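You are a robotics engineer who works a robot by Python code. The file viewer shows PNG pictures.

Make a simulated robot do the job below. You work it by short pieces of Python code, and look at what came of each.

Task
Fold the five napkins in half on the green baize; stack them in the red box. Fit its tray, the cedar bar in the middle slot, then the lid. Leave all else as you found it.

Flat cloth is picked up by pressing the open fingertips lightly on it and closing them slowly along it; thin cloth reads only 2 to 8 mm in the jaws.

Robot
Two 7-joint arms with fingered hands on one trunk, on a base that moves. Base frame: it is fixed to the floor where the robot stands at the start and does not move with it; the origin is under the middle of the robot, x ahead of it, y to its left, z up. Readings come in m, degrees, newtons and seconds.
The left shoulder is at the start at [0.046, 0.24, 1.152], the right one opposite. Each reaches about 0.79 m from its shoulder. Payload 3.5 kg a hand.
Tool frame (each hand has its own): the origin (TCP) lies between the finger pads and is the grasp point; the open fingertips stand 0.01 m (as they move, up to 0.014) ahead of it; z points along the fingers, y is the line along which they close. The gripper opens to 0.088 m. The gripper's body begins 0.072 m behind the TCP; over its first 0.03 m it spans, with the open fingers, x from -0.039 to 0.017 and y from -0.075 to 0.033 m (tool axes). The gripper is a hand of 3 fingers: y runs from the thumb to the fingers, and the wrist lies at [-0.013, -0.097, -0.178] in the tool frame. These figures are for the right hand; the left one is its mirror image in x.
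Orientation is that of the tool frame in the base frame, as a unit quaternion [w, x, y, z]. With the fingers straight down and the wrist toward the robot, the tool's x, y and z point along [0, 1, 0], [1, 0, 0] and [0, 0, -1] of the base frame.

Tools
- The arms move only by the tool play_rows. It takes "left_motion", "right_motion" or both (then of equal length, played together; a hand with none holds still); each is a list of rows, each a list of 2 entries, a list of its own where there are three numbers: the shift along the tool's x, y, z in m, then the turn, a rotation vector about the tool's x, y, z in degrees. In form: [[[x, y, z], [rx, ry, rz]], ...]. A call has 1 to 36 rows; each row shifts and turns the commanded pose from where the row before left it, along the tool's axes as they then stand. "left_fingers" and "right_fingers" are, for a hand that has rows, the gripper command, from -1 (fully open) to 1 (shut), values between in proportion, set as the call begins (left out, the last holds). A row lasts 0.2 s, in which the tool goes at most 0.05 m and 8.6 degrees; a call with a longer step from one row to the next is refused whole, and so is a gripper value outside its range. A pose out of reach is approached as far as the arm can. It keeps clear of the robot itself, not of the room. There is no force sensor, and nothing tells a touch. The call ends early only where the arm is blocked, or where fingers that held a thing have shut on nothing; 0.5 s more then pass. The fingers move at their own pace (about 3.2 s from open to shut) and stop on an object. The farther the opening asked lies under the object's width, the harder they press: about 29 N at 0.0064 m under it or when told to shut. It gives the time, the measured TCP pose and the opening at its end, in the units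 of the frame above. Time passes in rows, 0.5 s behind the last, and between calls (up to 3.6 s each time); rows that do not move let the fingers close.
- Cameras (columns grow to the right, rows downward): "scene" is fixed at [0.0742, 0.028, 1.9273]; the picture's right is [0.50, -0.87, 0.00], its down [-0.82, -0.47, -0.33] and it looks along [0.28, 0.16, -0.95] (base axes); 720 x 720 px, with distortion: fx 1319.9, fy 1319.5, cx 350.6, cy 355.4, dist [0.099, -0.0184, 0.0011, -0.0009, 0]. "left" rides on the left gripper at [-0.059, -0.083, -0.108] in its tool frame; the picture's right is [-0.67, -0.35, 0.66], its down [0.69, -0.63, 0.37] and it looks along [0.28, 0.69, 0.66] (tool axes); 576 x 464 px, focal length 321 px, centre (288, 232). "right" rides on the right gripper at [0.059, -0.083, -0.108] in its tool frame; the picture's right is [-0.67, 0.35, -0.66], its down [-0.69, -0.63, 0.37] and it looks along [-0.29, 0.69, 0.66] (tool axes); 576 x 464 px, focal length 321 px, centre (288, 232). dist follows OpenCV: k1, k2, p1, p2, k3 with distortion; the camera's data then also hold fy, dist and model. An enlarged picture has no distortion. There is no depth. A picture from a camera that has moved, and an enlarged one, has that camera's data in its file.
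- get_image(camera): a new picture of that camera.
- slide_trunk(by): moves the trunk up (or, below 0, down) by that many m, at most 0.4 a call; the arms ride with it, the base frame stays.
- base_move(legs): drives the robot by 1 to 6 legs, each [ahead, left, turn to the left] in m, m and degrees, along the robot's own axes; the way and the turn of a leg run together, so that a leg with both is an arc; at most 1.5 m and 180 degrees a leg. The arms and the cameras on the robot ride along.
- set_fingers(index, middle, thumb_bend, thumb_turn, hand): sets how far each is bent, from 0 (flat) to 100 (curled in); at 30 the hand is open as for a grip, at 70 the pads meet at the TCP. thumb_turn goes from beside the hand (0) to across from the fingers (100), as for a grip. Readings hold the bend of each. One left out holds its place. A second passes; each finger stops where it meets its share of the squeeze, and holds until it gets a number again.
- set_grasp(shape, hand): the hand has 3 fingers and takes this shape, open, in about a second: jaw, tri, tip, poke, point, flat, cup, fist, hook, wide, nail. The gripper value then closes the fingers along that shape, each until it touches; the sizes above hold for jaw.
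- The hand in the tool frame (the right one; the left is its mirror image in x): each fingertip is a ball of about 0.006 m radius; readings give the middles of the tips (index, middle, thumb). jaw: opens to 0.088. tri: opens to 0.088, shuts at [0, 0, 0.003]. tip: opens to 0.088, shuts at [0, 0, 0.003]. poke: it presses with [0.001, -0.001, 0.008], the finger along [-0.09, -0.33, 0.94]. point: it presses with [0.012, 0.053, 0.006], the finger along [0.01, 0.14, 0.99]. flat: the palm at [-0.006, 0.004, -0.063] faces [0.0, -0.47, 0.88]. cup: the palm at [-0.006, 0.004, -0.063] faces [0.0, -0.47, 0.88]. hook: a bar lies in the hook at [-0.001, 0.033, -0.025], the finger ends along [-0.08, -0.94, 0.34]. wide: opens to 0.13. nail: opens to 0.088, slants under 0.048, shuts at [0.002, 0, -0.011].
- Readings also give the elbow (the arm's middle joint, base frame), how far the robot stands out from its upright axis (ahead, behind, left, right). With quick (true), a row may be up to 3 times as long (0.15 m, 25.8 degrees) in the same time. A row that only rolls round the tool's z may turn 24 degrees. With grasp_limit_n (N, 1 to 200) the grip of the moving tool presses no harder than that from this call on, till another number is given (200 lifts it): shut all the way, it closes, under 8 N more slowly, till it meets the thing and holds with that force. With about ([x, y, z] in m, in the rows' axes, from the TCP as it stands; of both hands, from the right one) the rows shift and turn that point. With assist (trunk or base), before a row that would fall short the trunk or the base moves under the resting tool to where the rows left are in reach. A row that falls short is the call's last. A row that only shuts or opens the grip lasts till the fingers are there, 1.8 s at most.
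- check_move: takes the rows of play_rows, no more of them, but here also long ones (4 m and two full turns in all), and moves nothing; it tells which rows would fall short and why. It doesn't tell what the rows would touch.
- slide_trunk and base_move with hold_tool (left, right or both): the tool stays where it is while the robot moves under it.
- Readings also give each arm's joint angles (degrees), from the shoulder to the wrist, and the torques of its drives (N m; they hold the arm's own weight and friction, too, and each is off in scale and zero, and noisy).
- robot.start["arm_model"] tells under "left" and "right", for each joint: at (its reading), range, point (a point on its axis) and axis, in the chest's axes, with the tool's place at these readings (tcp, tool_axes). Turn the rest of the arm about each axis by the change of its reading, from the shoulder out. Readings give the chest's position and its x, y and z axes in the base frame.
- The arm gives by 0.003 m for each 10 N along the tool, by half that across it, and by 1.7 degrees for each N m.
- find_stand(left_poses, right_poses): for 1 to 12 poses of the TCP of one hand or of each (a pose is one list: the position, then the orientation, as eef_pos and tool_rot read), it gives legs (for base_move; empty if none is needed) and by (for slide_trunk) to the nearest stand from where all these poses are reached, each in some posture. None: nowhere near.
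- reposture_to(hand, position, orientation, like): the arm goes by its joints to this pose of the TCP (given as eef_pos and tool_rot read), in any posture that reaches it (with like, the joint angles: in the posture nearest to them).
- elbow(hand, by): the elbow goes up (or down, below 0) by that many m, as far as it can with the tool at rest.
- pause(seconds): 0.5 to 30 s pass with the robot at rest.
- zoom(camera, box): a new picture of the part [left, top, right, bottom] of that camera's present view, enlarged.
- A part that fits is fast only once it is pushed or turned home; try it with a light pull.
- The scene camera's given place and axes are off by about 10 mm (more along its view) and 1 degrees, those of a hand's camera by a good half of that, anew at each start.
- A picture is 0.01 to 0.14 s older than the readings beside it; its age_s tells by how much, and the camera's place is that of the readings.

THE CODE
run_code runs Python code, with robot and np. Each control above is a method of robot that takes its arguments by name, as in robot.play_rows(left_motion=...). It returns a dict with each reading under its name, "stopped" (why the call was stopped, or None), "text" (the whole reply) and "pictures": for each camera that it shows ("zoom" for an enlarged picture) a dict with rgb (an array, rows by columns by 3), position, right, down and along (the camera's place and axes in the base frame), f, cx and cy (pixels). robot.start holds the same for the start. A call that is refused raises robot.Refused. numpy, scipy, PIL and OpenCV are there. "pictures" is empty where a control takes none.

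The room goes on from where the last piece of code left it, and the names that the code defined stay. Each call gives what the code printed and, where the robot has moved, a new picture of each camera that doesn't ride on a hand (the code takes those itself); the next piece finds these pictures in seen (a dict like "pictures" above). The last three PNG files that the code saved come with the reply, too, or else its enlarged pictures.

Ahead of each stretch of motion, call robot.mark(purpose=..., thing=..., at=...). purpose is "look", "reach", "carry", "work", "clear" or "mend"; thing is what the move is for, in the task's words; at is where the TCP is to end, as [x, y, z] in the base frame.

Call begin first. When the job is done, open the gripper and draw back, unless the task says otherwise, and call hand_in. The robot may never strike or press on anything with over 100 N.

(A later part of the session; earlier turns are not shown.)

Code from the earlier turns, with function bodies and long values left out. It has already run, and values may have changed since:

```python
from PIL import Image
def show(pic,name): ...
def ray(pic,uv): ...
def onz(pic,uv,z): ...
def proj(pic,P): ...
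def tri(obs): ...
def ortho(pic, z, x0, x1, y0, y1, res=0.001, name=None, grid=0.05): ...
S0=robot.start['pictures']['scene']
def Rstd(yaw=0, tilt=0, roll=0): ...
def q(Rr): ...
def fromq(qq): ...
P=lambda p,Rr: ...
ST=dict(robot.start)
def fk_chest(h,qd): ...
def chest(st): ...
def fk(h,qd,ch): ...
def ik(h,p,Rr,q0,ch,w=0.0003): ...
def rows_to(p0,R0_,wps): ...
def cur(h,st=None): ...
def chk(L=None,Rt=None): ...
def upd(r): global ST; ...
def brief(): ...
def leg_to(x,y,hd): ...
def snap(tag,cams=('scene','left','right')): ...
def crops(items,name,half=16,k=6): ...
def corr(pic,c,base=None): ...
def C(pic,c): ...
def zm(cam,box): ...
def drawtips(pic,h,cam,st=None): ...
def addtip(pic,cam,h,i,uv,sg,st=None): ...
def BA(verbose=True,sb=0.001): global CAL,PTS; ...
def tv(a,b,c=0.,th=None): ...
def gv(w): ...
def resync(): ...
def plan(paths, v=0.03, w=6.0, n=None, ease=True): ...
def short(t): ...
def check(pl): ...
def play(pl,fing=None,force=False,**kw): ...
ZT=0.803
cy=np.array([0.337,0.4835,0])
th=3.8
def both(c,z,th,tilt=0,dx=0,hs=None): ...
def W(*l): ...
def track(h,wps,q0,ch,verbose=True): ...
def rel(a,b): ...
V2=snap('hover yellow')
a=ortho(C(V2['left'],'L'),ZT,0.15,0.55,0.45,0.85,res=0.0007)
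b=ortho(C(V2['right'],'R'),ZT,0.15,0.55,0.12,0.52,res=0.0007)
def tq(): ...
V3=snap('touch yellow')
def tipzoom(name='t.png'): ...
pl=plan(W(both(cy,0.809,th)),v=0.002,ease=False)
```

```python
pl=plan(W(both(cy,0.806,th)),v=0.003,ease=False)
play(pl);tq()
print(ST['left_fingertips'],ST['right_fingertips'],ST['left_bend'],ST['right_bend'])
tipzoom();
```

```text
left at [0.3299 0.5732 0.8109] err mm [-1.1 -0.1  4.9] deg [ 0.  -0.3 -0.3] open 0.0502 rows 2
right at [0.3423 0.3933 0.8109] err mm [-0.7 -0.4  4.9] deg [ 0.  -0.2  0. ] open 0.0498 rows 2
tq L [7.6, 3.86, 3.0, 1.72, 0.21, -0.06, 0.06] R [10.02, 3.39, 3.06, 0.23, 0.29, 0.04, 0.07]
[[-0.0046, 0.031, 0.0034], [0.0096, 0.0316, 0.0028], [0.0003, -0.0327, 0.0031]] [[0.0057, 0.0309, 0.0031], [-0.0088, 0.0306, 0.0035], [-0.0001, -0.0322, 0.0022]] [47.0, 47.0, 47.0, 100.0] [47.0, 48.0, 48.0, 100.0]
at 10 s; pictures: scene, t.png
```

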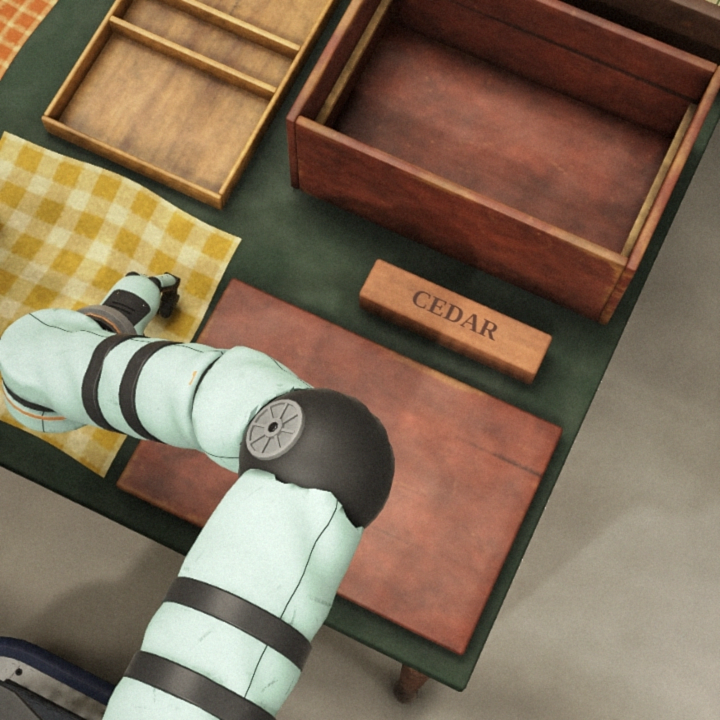

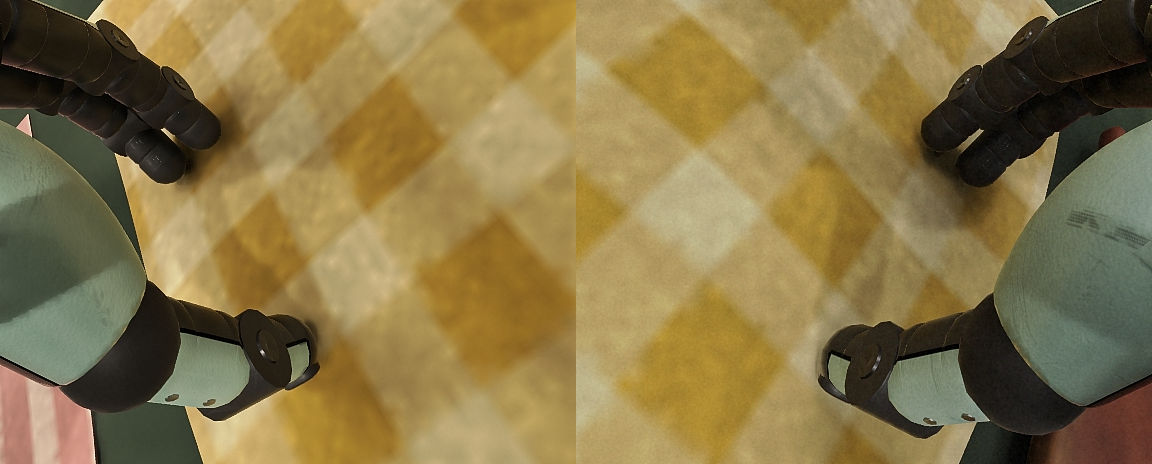

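```python
robot.mark(purpose='work',thing='yellow napkin',at=[0.331,0.573,0.811])
a=both(cy,0.807,th)
pl={h:[a[h]]*9 for h in a}
play(pl,fing=1.0);tq()
print(ST['left_fingertips'],ST['right_fingertips'],ST['left_bend'],ST['right_bend'])
tipzoom()
def hands(name='h.png',tag=''):
    V=snap(tag,('left','right'));Image.fromarray(np.hstack([V['left']['rgb'],V['right']['rgb']])).save(name);return V
V=hands()
```

```text
left at [0.331  0.573  0.8111] err mm [-0.  -0.3  4.1] deg [-0.1 -0.1 -0.3] open 0.0179 rows 9
right at [0.342  0.3935 0.8113] err mm [-1.  -0.2  4.3] deg [ 0.   0.  -0.1] open 0.0152 rows 9
tq L [6.94, 4.32, 3.12, 1.82, 0.34, -0.13, 0.1] R [10.69, 2.55, 3.01, 0.19, 0.4, 0.27, 0.1]
[[-0.0049, 0.0186, 0.0035], [0.0085, 0.0065, 0.0027], [0.0002, -0.0179, 0.0025]] [[0.0047, 0.019, 0.0016], [-0.0099, 0.0028, 0.0025], [0.0003, -0.0199, 0.0025]] [59.0, 70.0, 60.0, 100.0] [58.0, 71.0, 60.0, 100.0]
at 12 s; pictures: scene, t.png, h.png
```

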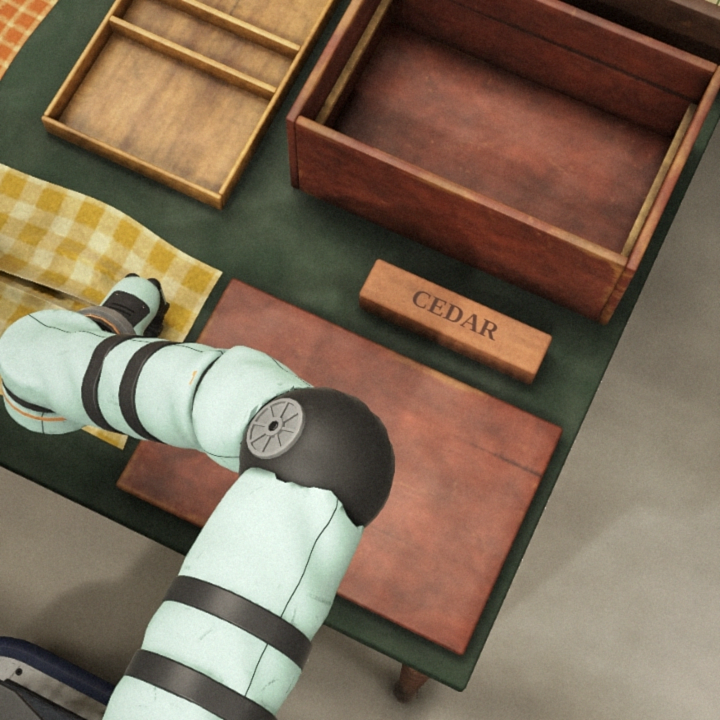

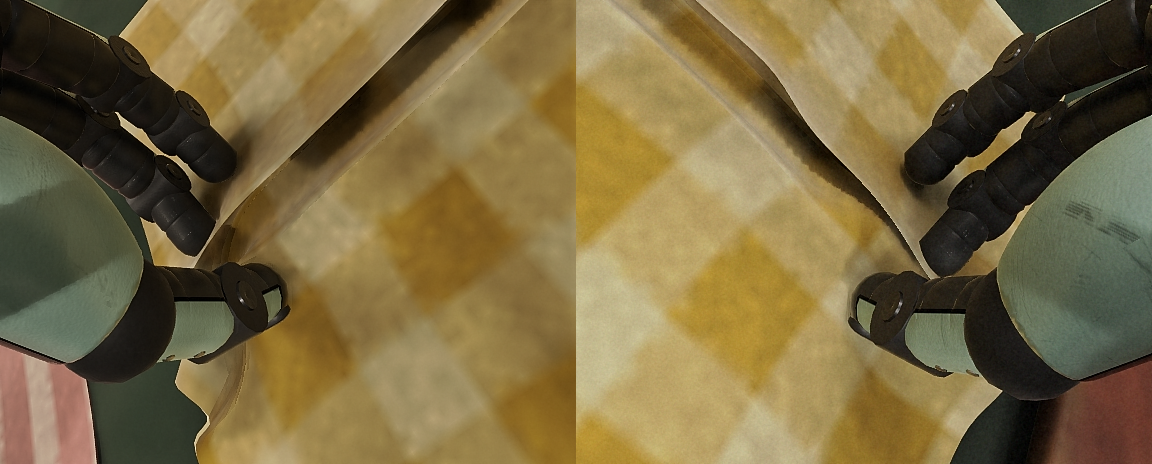

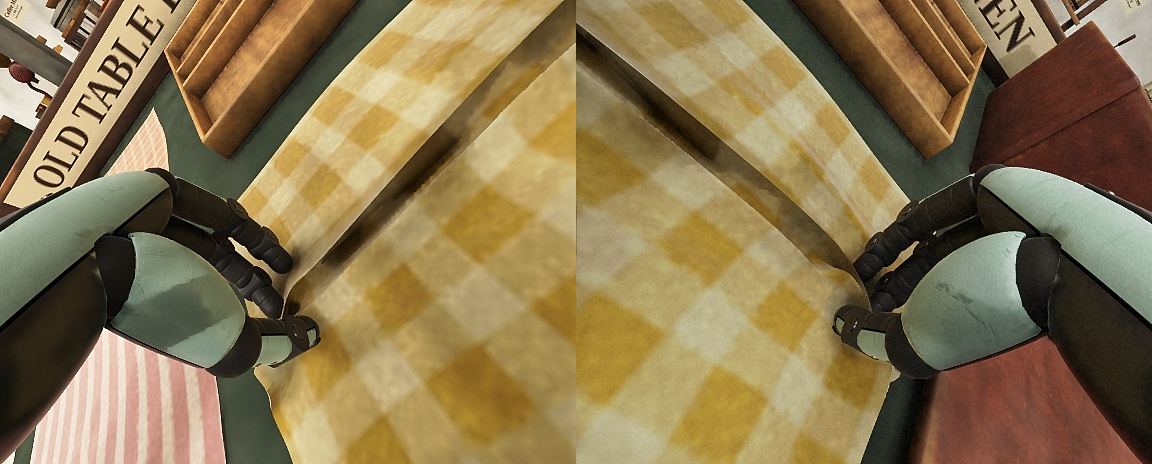

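```python
a=both(cy,0.8085,th);b=both(cy,0.810,th)
pl={h:[a[h],a[h],b[h],b[h],b[h]] for h in a}
play(pl,fing=1.0);tq()
print(ST['left_fingertips'],ST['right_fingertips'],ST['left_bend'],ST['right_bend'])
tipzoom()
z=zm('scene',[0,140,300,440]);show(z,'z.png')
```

```text
left at [0.3295 0.5731 0.812 ] err mm [-1.5 -0.2  2. ] deg [-0.2 -0.  -0.3] open 0.0019 rows 5
right at [0.3421 0.3934 0.8115] err mm [-0.9 -0.3  1.5] deg [ 0.  -0.2 -0.1] open 0.0008 rows 5
tq L [10.17, 5.5, 5.76, 2.21, -0.38, -0.43, 0.03] R [13.38, 4.91, 4.32, -0.69, -0.23, 0.4, 0.05]
[[-0.0063, 0.0121, 0.0031], [0.0081, -0.0133, -0.0032], [-0.0072, 0.0013, -0.0016]] [[0.0043, 0.009, 0.0022], [-0.0092, -0.0066, 0.0011], [0.0041, -0.0022, -0.0002]] [65.0, 77.0, 70.0, 99.0] [69.0, 74.0, 69.0, 100.0]
at 15 s; pictures: scene, t.png, z.png
```

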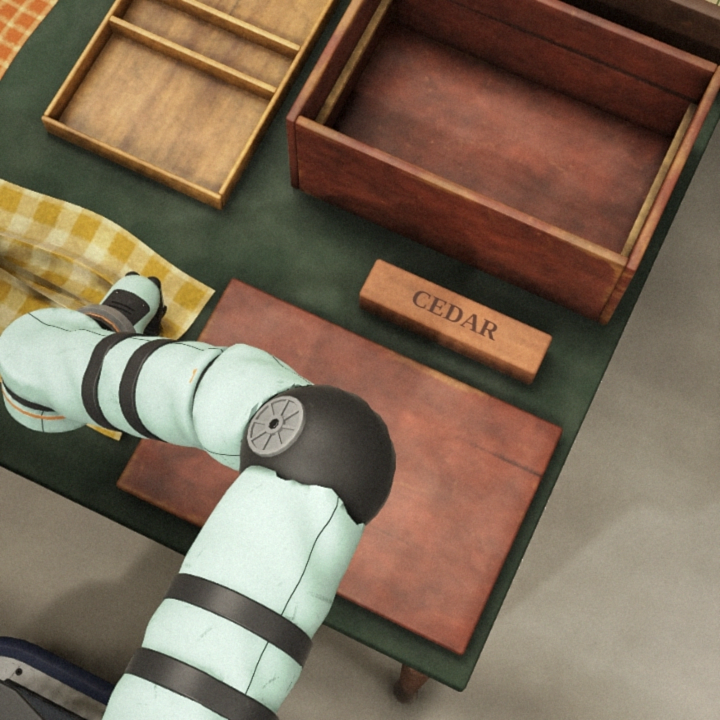

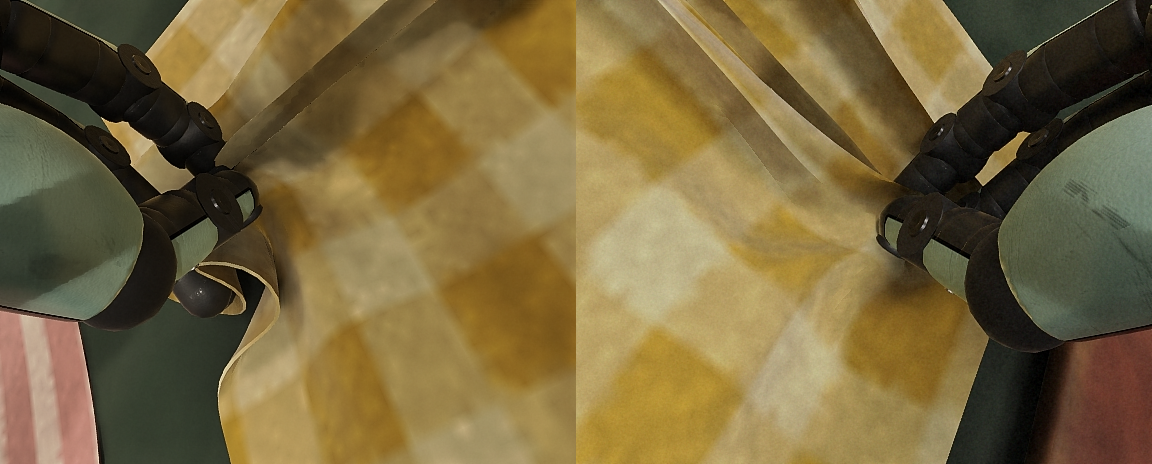

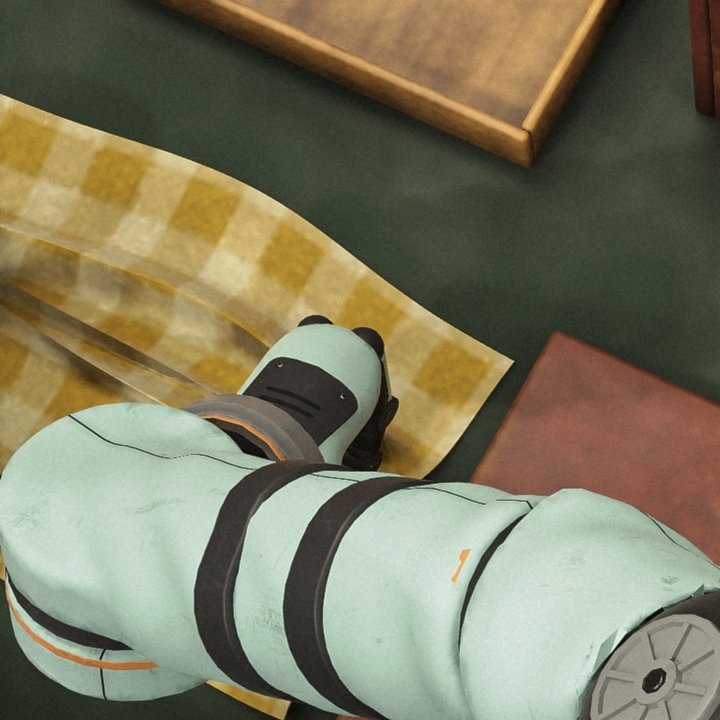

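```python
ZT=0.801
V4=V;V5=snap('pinched')
rowsI=[]
for Vx in (V3,V4,V5):
    a=ortho(C(Vx['left'],'L'),ZT,0.22,0.50,0.45,0.68,res=0.0007);b=ortho(C(Vx['right'],'R'),ZT,0.22,0.50,0.29,0.52,res=0.0007)
    rowsI.append(np.hstack([a,b]))
Image.fromarray(np.vstack(rowsI)).save('o1.png')
a=ortho(C(S0,'S'),ZT,0.17,0.52,0.3,0.66,res=0.0007);b=ortho(C(V5['scene'],'S'),ZT,0.17,0.52,0.3,0.66,res=0.0007)
Image.fromarray(np.hstack([a,b])).save('o2.png')
```

```text
at 15 s; pictures: o1.png, o2.png
```

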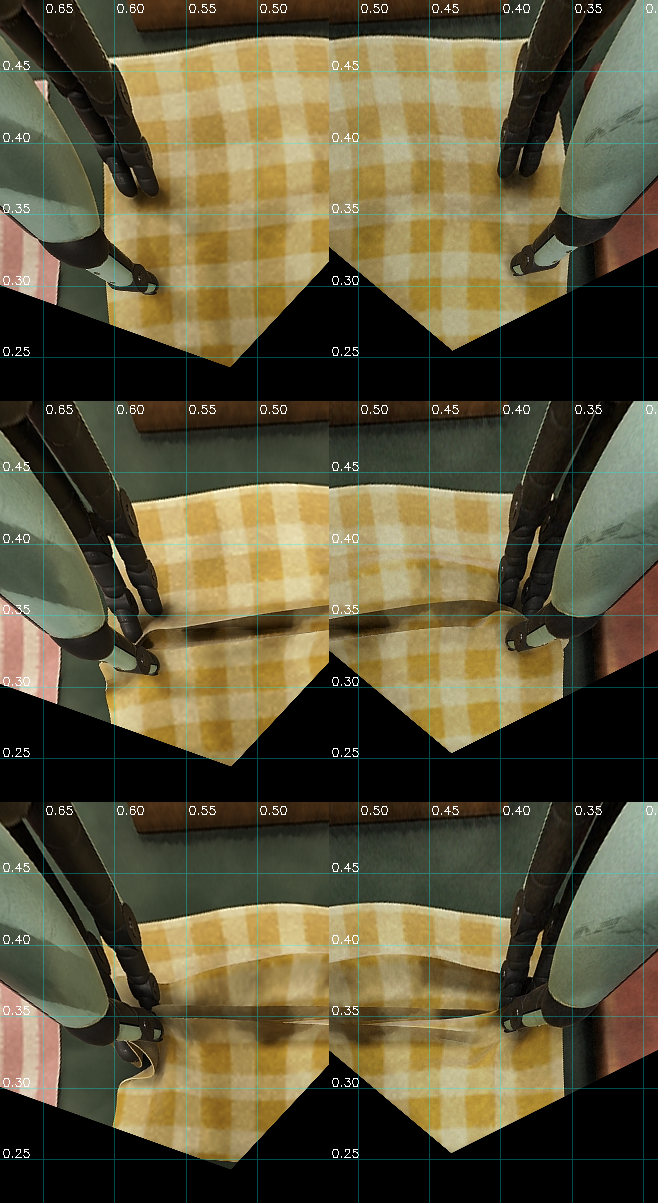

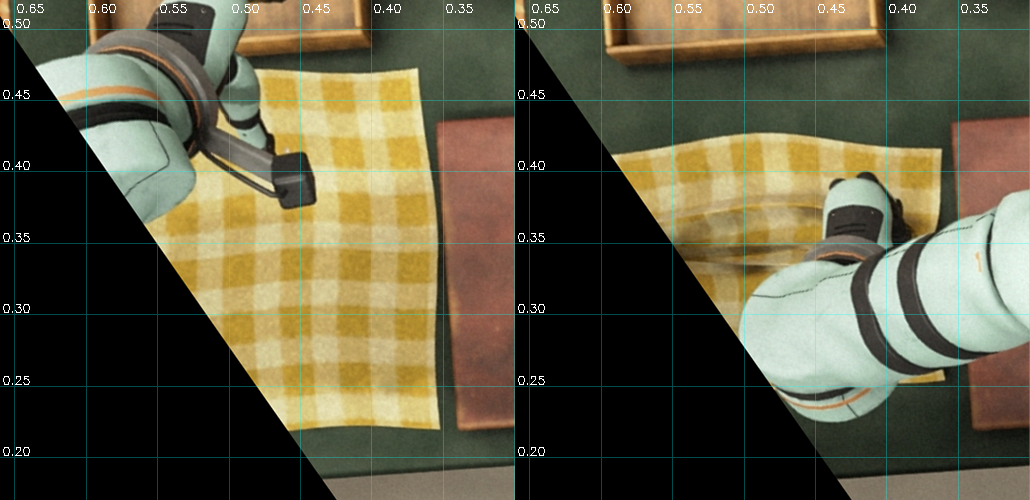

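```python
robot.mark(purpose='work',thing='yellow napkin',at=[0.29,0.57,0.915])
pl=plan(W(both(cy,0.86,th,0,-0.005),both(cy,0.915,th,0,-0.04)),v=0.018)
play(pl);tq()
print(ST['left_fingertips'],ST['right_fingertips'],ST['left_bend'],ST['right_bend'])
V6=hands();tipzoom();
```

```text
left at [0.2905 0.5705 0.9167] err mm [-0.6 -0.2  1.7] deg [ 0.   0.  -0.3] open 0.0019 rows 8
right at [0.3023 0.3907 0.9163] err mm [-0.8 -0.3  1.3] deg [ 0.  -0.2 -0.1] open 0.0008 rows 8
tq L [10.71, 4.81, 5.76, 0.8, -0.33, -0.46, -0.01] R [12.09, 4.77, 4.85, -1.16, -0.12, 0.42, -0.01]
[[-0.0063, 0.0121, 0.0031], [0.0081, -0.0133, -0.0032], [-0.0072, 0.0013, -0.0016]] [[0.0043, 0.009, 0.0022], [-0.0092, -0.0066, 0.0011], [0.0041, -0.0022, -0.0002]] [65.0, 77.0, 70.0, 99.0] [69.0, 74.0, 69.0, 100.0]
at 17 s; pictures: scene, h.png, t.png
```

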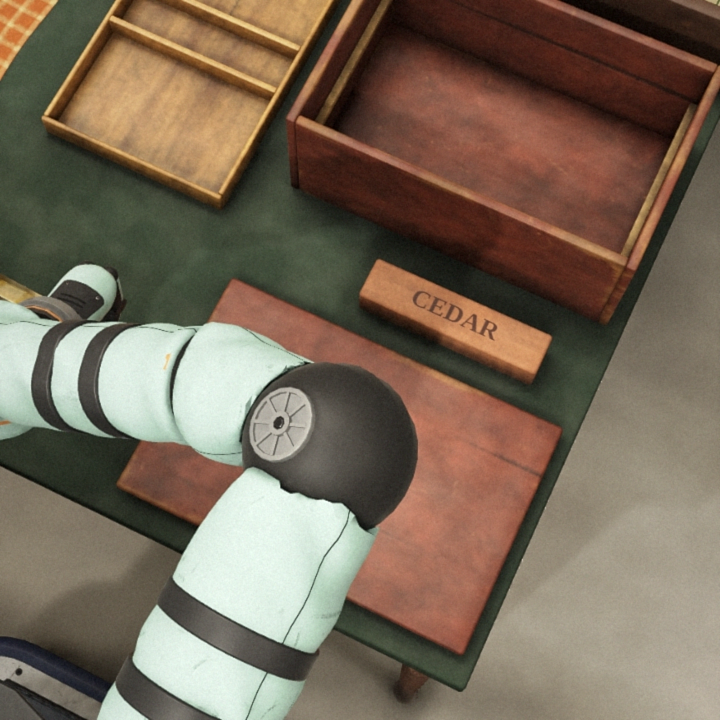

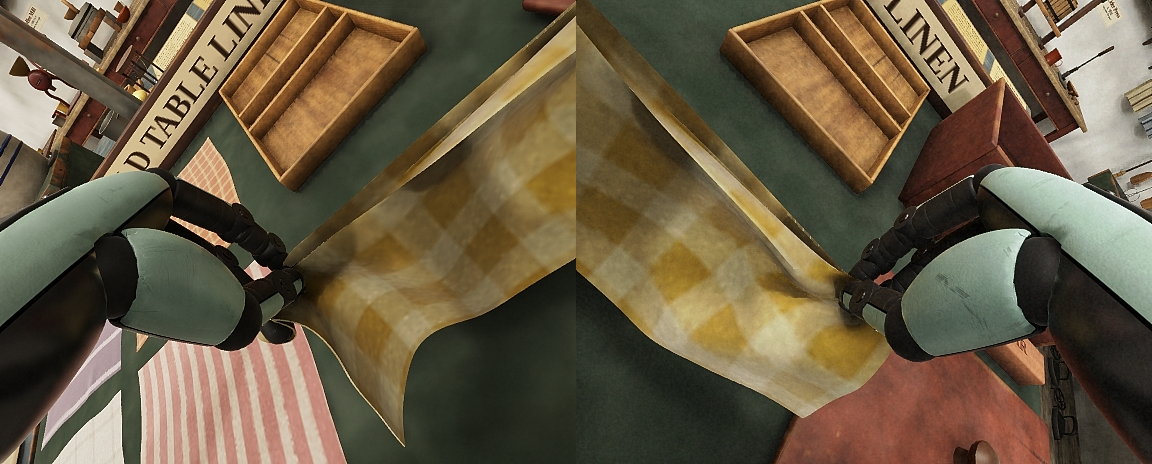

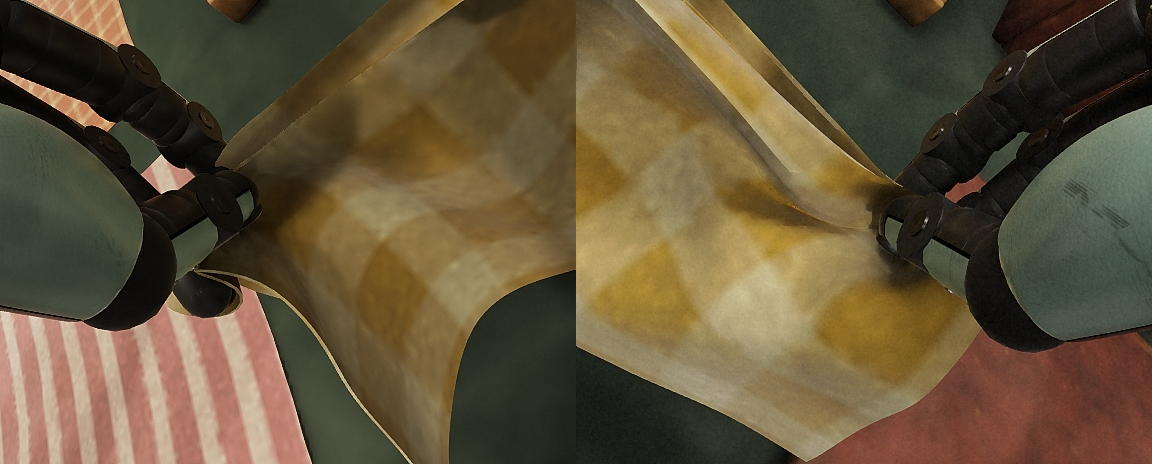

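```python
robot.mark(purpose='work',thing='yellow napkin',at=[0.40,0.578,0.826])
pl=plan(W(both(cy,0.885,th,8,-0.015),both(cy,0.852,th,20,0.03),both(cy,0.826,th,30,0.075)),v=0.016,w=4)
play(pl)
V7=hands();
```

```text
left at [0.405  0.578  0.8273] err mm [-0.9 -0.3  1.3] deg [0.1 0.1 0.1] open 0.0019 rows 11
right at [0.4176 0.3984 0.8272] err mm [-0.2 -0.3  1.2] deg [-0.  -0.2 -0.1] open 0.0004 rows 11
at 20 s; pictures: scene, h.png
```

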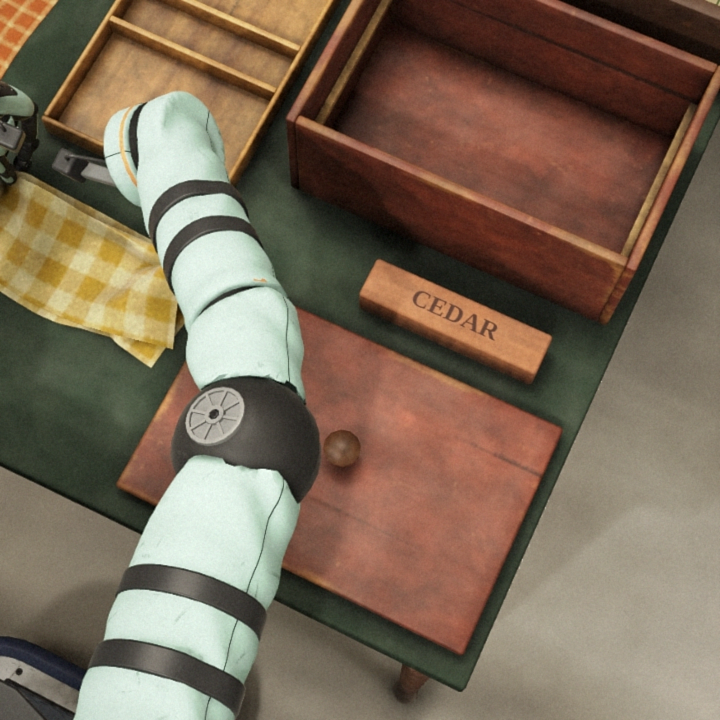

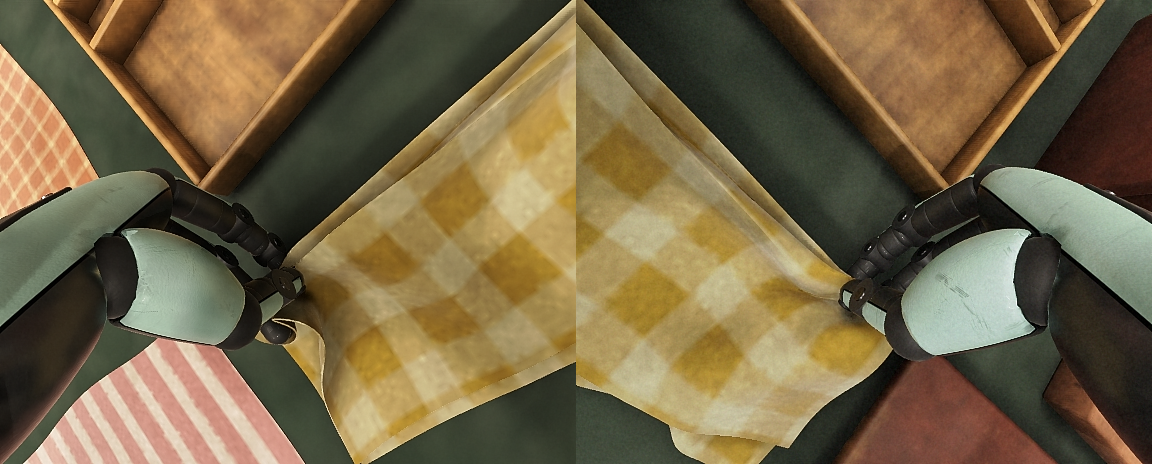

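```python
robot.mark(purpose='clear',thing='yellow napkin',at=[0.41,0.578,0.88])
a=both(cy,0.826,th,30,0.075)
pl=plan(W(both(cy,0.830,th,30,0.085),both(cy,0.845,th,28,0.10),both(cy,0.885,th,15,0.09)),v=0.012,w=3)
pl={h:[a[h]]*3+pl[h] for h in pl}
play(pl,fing=gv(0.035))
V8=hands()
z=zm('scene',[0,120,300,420]);show(z,'z.png')
```

```text
left at [0.4207 0.5789 0.8865] err mm [-0.1 -0.4  1.5] deg [ 0.3 -0.1  0. ] open 0.0342 rows 12
right at [0.4321 0.3995 0.8866] err mm [-0.7 -0.2  1.6] deg [ 0.2 -0.  -0.1] open 0.0357 rows 12
at 24 s; pictures: scene, h.png, z.png
```

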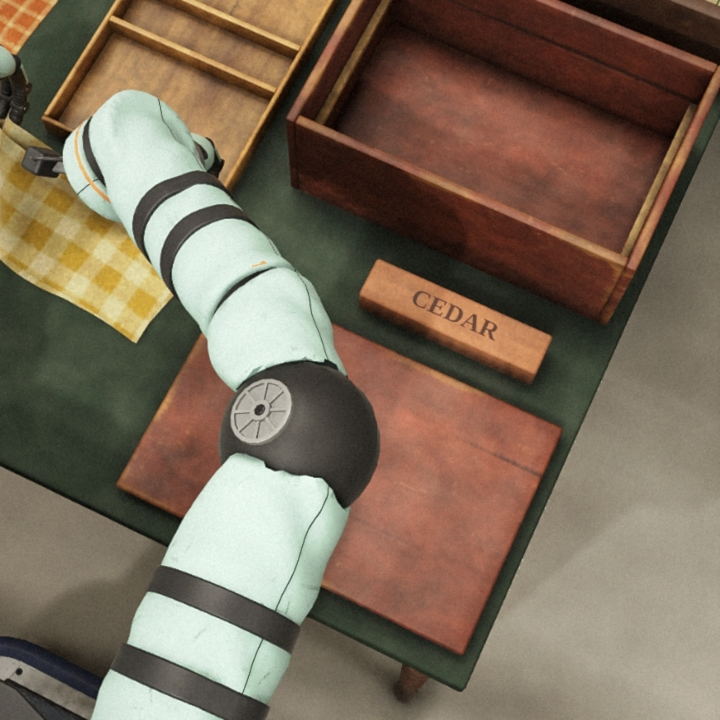

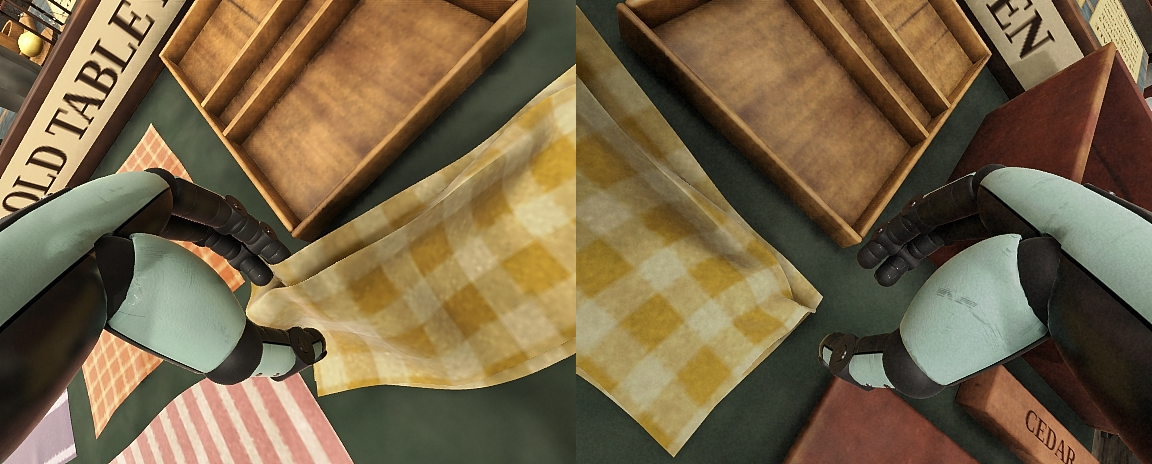

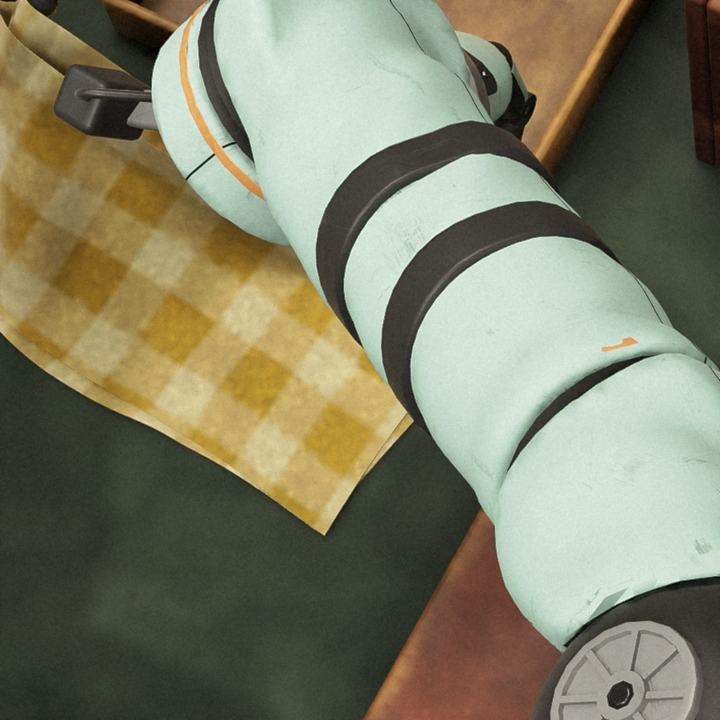

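```python
tipzoom()
z=zm('scene',[0,40,160,200]);show(z,'z.png')
print(ST['left_fingertips'],ST['left_bend'])
```

```text
[[-0.0048, 0.0245, 0.0043], [0.0091, 0.0232, 0.0033], [-0.0004, -0.0241, 0.003]] [54.0, 54.0, 55.0, 100.0]
at 24 s; pictures: t.png, z.png
```

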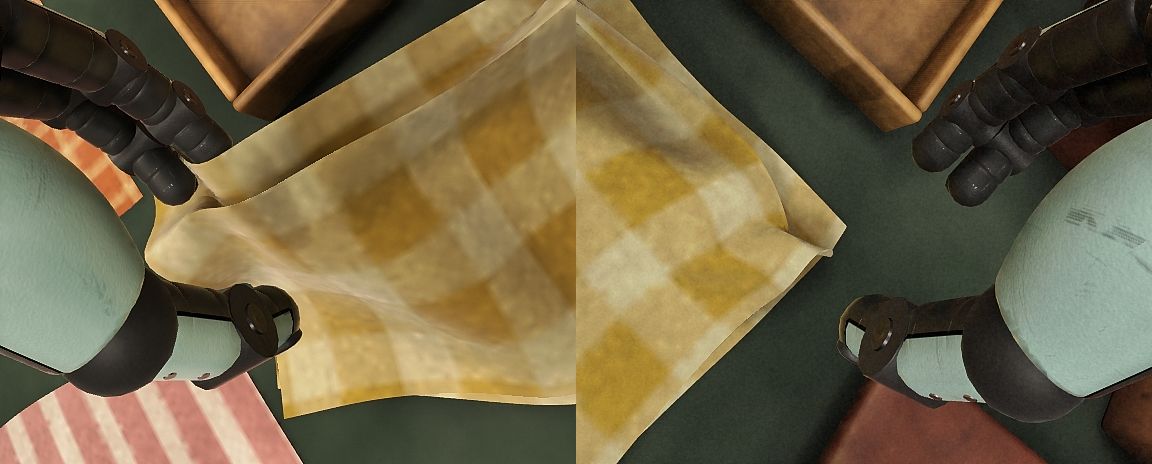

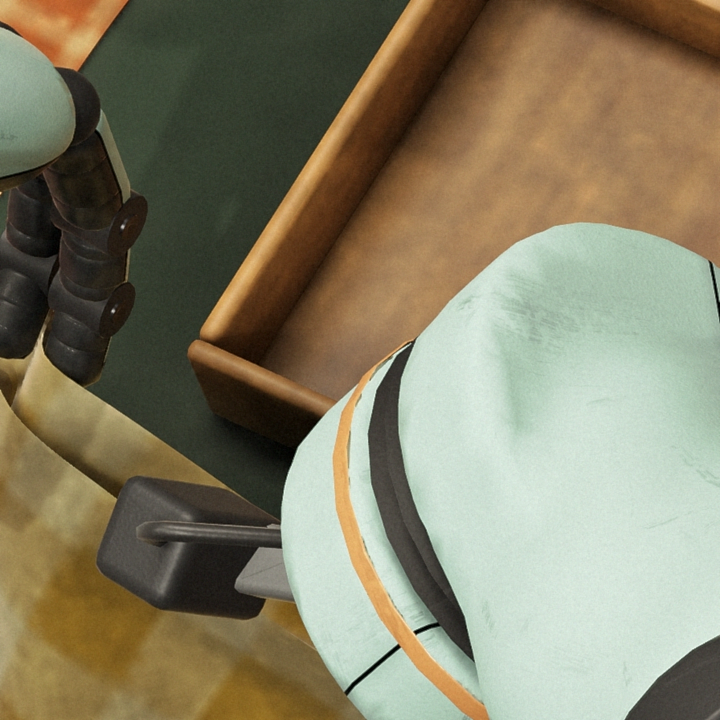

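```python
robot.mark(purpose='mend',thing='yellow napkin',at=[0.395,0.585,0.826])
pl=plan({'left':[(np.r_[cy[:2],0]+tv(0.075,0.10,0.826,th),Rstd(th,15))]},v=0.02)
play(pl)
r=upd(robot.set_fingers(index=35,middle=58,hand='left'))
print(ST['left_fingertips'],ST['left_bend'])
V=hands();tipzoom();
```

```text
left at [0.4044 0.5879 0.8275] err mm [-0.8 -0.4  1.5] deg [ 0.3 -0.1  0. ] open 0.0342 rows 4
[[-0.0059, 0.0441, 0.0034], [0.0092, 0.0194, 0.0028], [-0.0004, -0.0241, 0.003]] [35.0, 57.0, 53.0, 100.0]
at 26 s; pictures: scene, h.png, t.png
```

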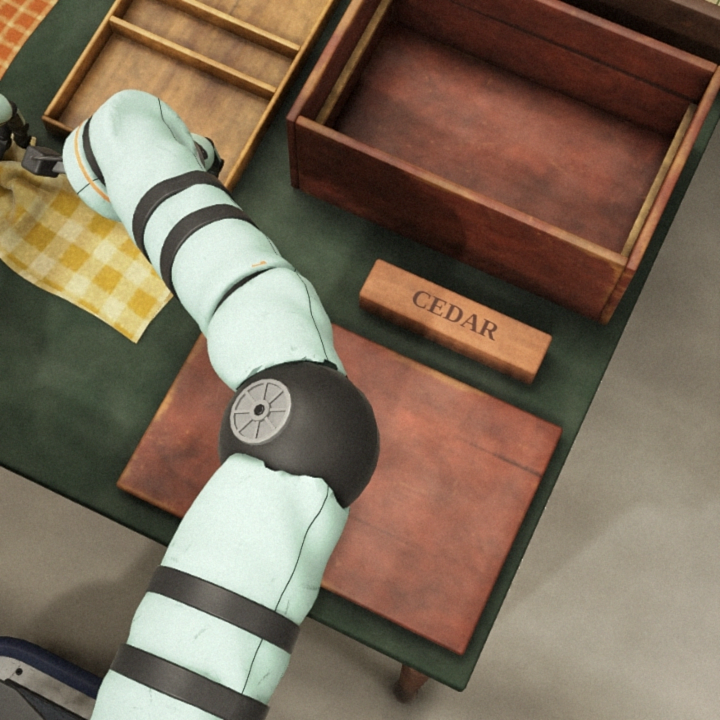

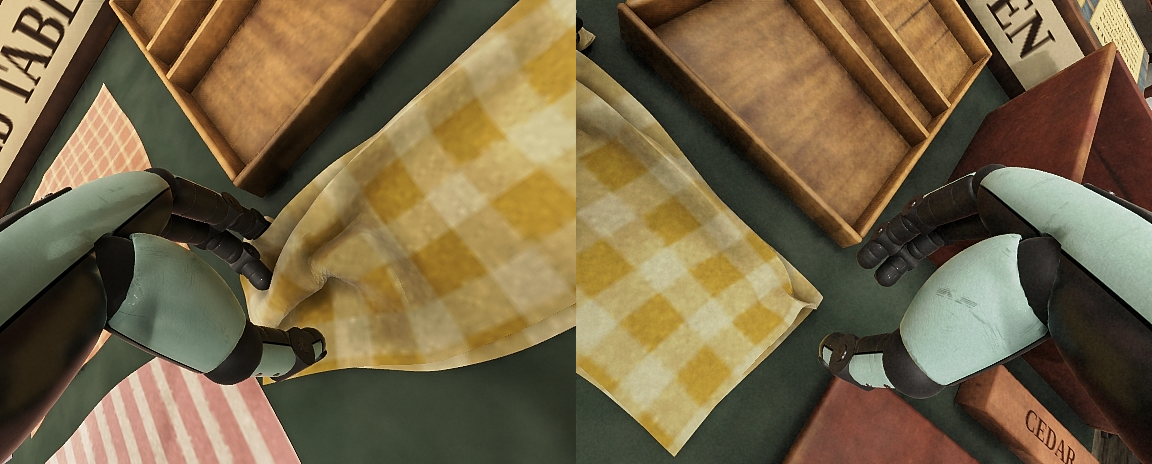

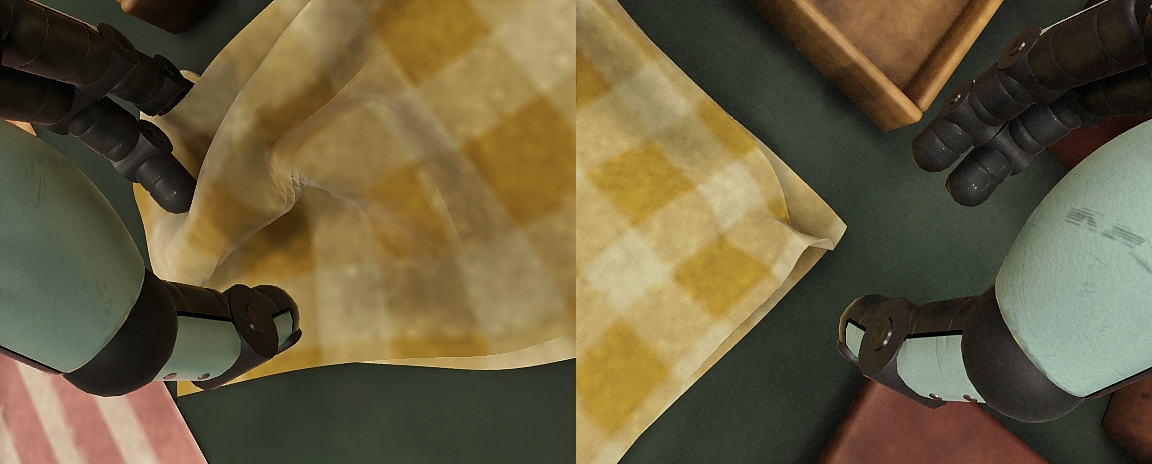

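```python
a=zm('left',[230,190,330,270]);b=zm('scene',[0,100,120,220])
g=lambda im:np.clip(255*(im/255.)**0.6,0,255).astype(np.uint8)
Image.fromarray(g(a['rgb'])).save('a.png');Image.fromarray(g(b['rgb'])).save('b.png')
```

```text
at 26 s; pictures: a.png, b.png
```

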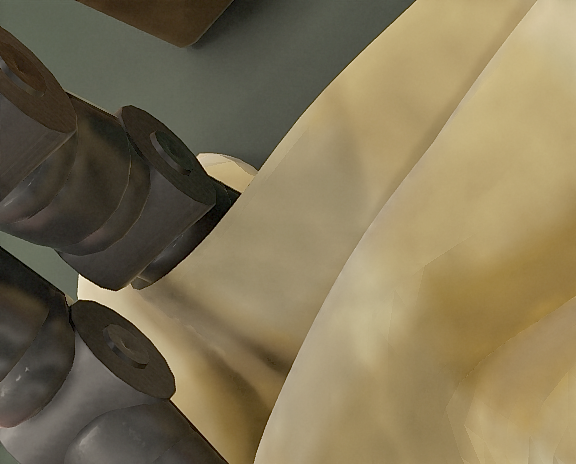

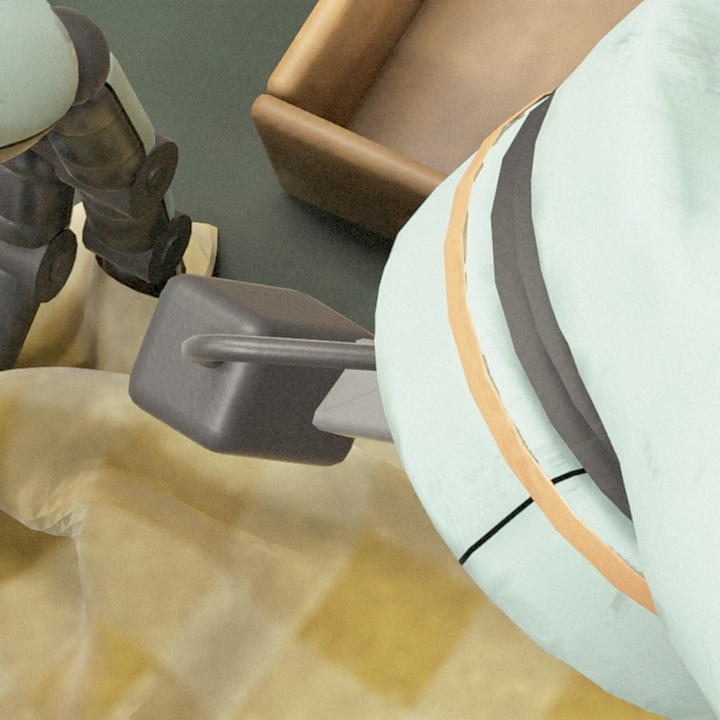

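```python
pl=plan({'left':[(np.r_[cy[:2],0]+tv(0.068,0.10,0.835,th),Rstd(th,3)),(np.r_[cy[:2],0]+tv(0.066,0.105,0.862,th),Rstd(th,-5))]},v=0.015,w=5)
play(pl)
V=hands();tipzoom();
```

```text
left at [0.395  0.5918 0.8638] err mm [-0.9 -0.8  1.8] deg [0.1 0.1 0.1] open 0.0536 rows 5
at 28 s; pictures: scene, h.png, t.png
```

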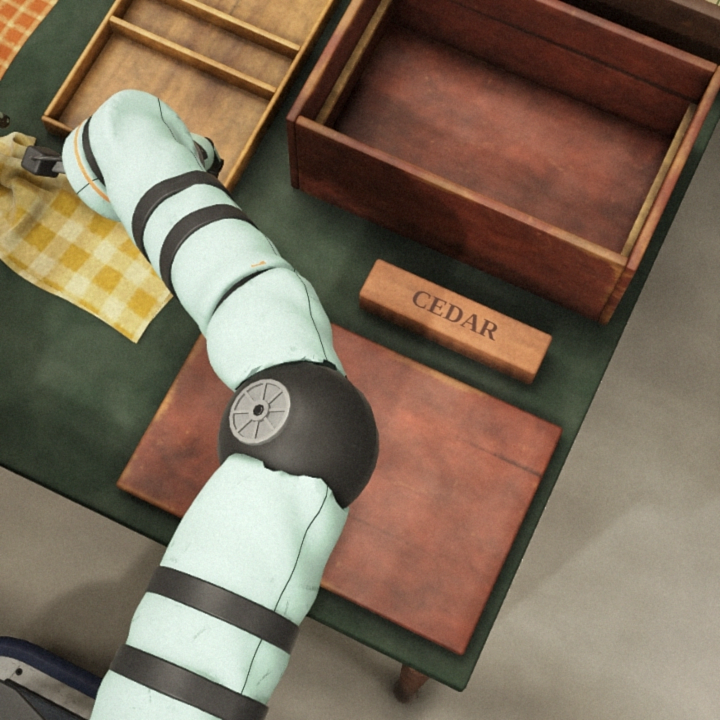

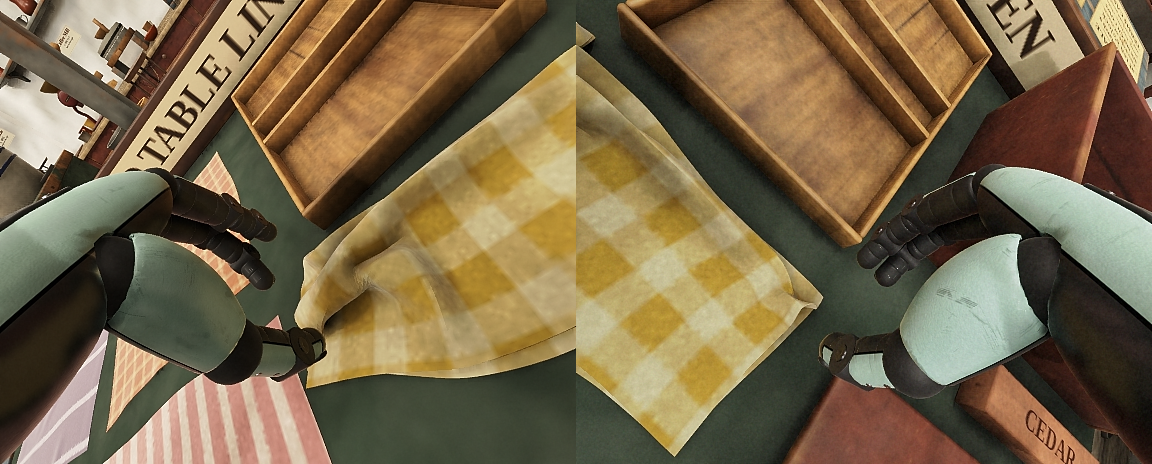

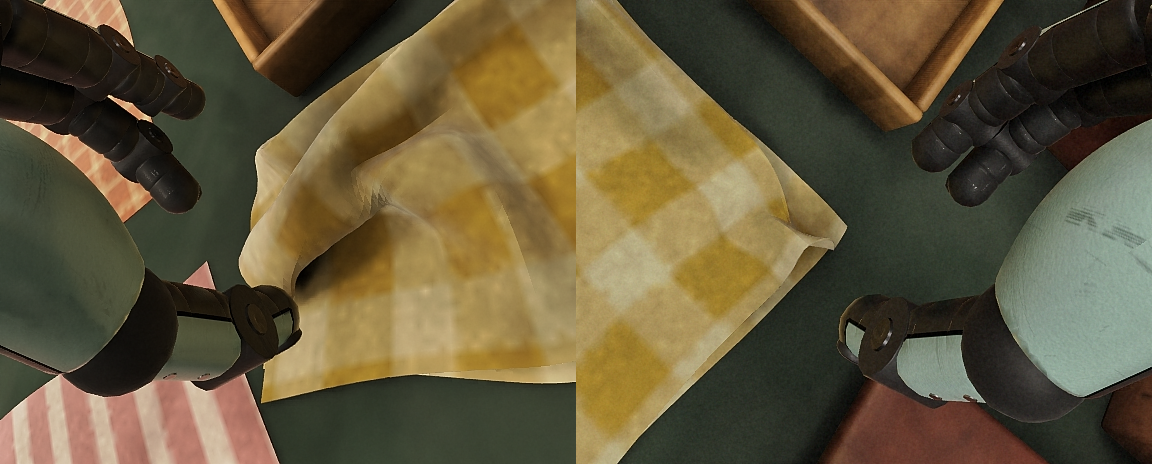

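```python
V9=snap('yellow laid')
def tri_ortho(V,x0,x1,y0,y1,cams=('scene','left','right'),res=0.0007,z=None,name='o1.png'):
    ims=[ortho(C(V[c],c),z or ZT+0.002,x0,x1,y0,y1,res=res) for c in cams]
    Image.fromarray(np.hstack(ims)).save(name)
tri_ortho(V9,0.26,0.52,0.33,0.66)
```

```text
at 28 s; pictures: o1.png
```

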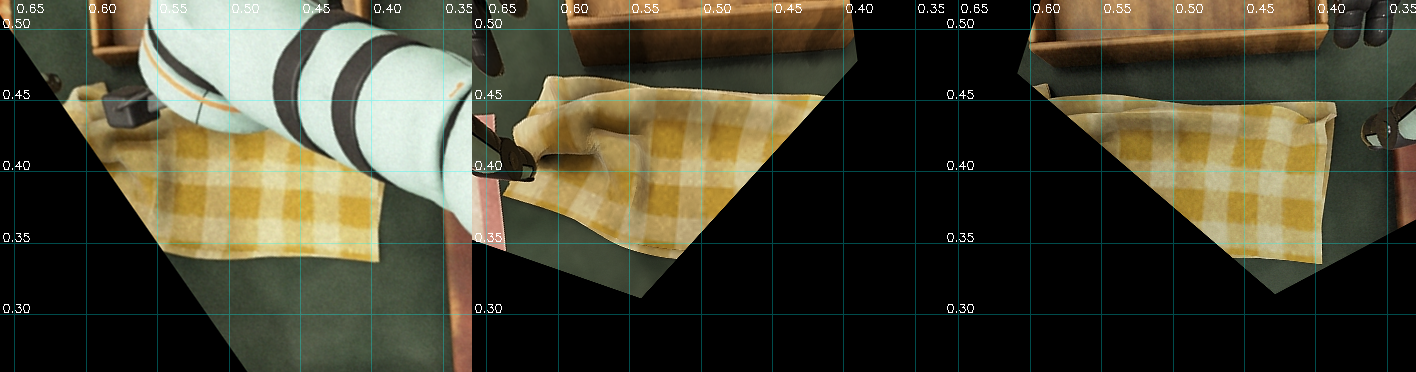

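```python
robot.mark(purpose='mend',thing='yellow napkin',at=[0.392,0.617,0.811])
r=upd(robot.set_grasp(shape='tip',hand='left'))
print(ST['left_fingertips'],ST['left_bend'],ST['left_opening'])
pl=plan({'left':[(np.array([0.393,0.614,0.83]),Rstd(th,0))]},v=0.006,w=3,n=11)
play(pl,fing=gv(0.02))
print(ST['left_fingertips'],ST['left_bend'],ST['left_opening'])
V=hands();tipzoom();
```

```text
[[-0.0004, 0.0494, 0.0021], [0.0079, -0.0034, -0.0355], [-0.0001, -0.0493, 0.0018]] [31.0, 90.0, 33.0, 98.0] 0.0783
left at [0.3921 0.6136 0.8308] err mm [-0.9 -0.4  0.8] deg [ 0.3 -0.4  0.1] open 0.0217 rows 11
[[0.0004, 0.0162, 0.0032], [0.0073, -0.0022, -0.04], [0.0002, -0.0173, 0.0023]] [61.0, 93.0, 60.0, 100.0] 0.0217
at 32 s; pictures: scene, h.png, t.png
```

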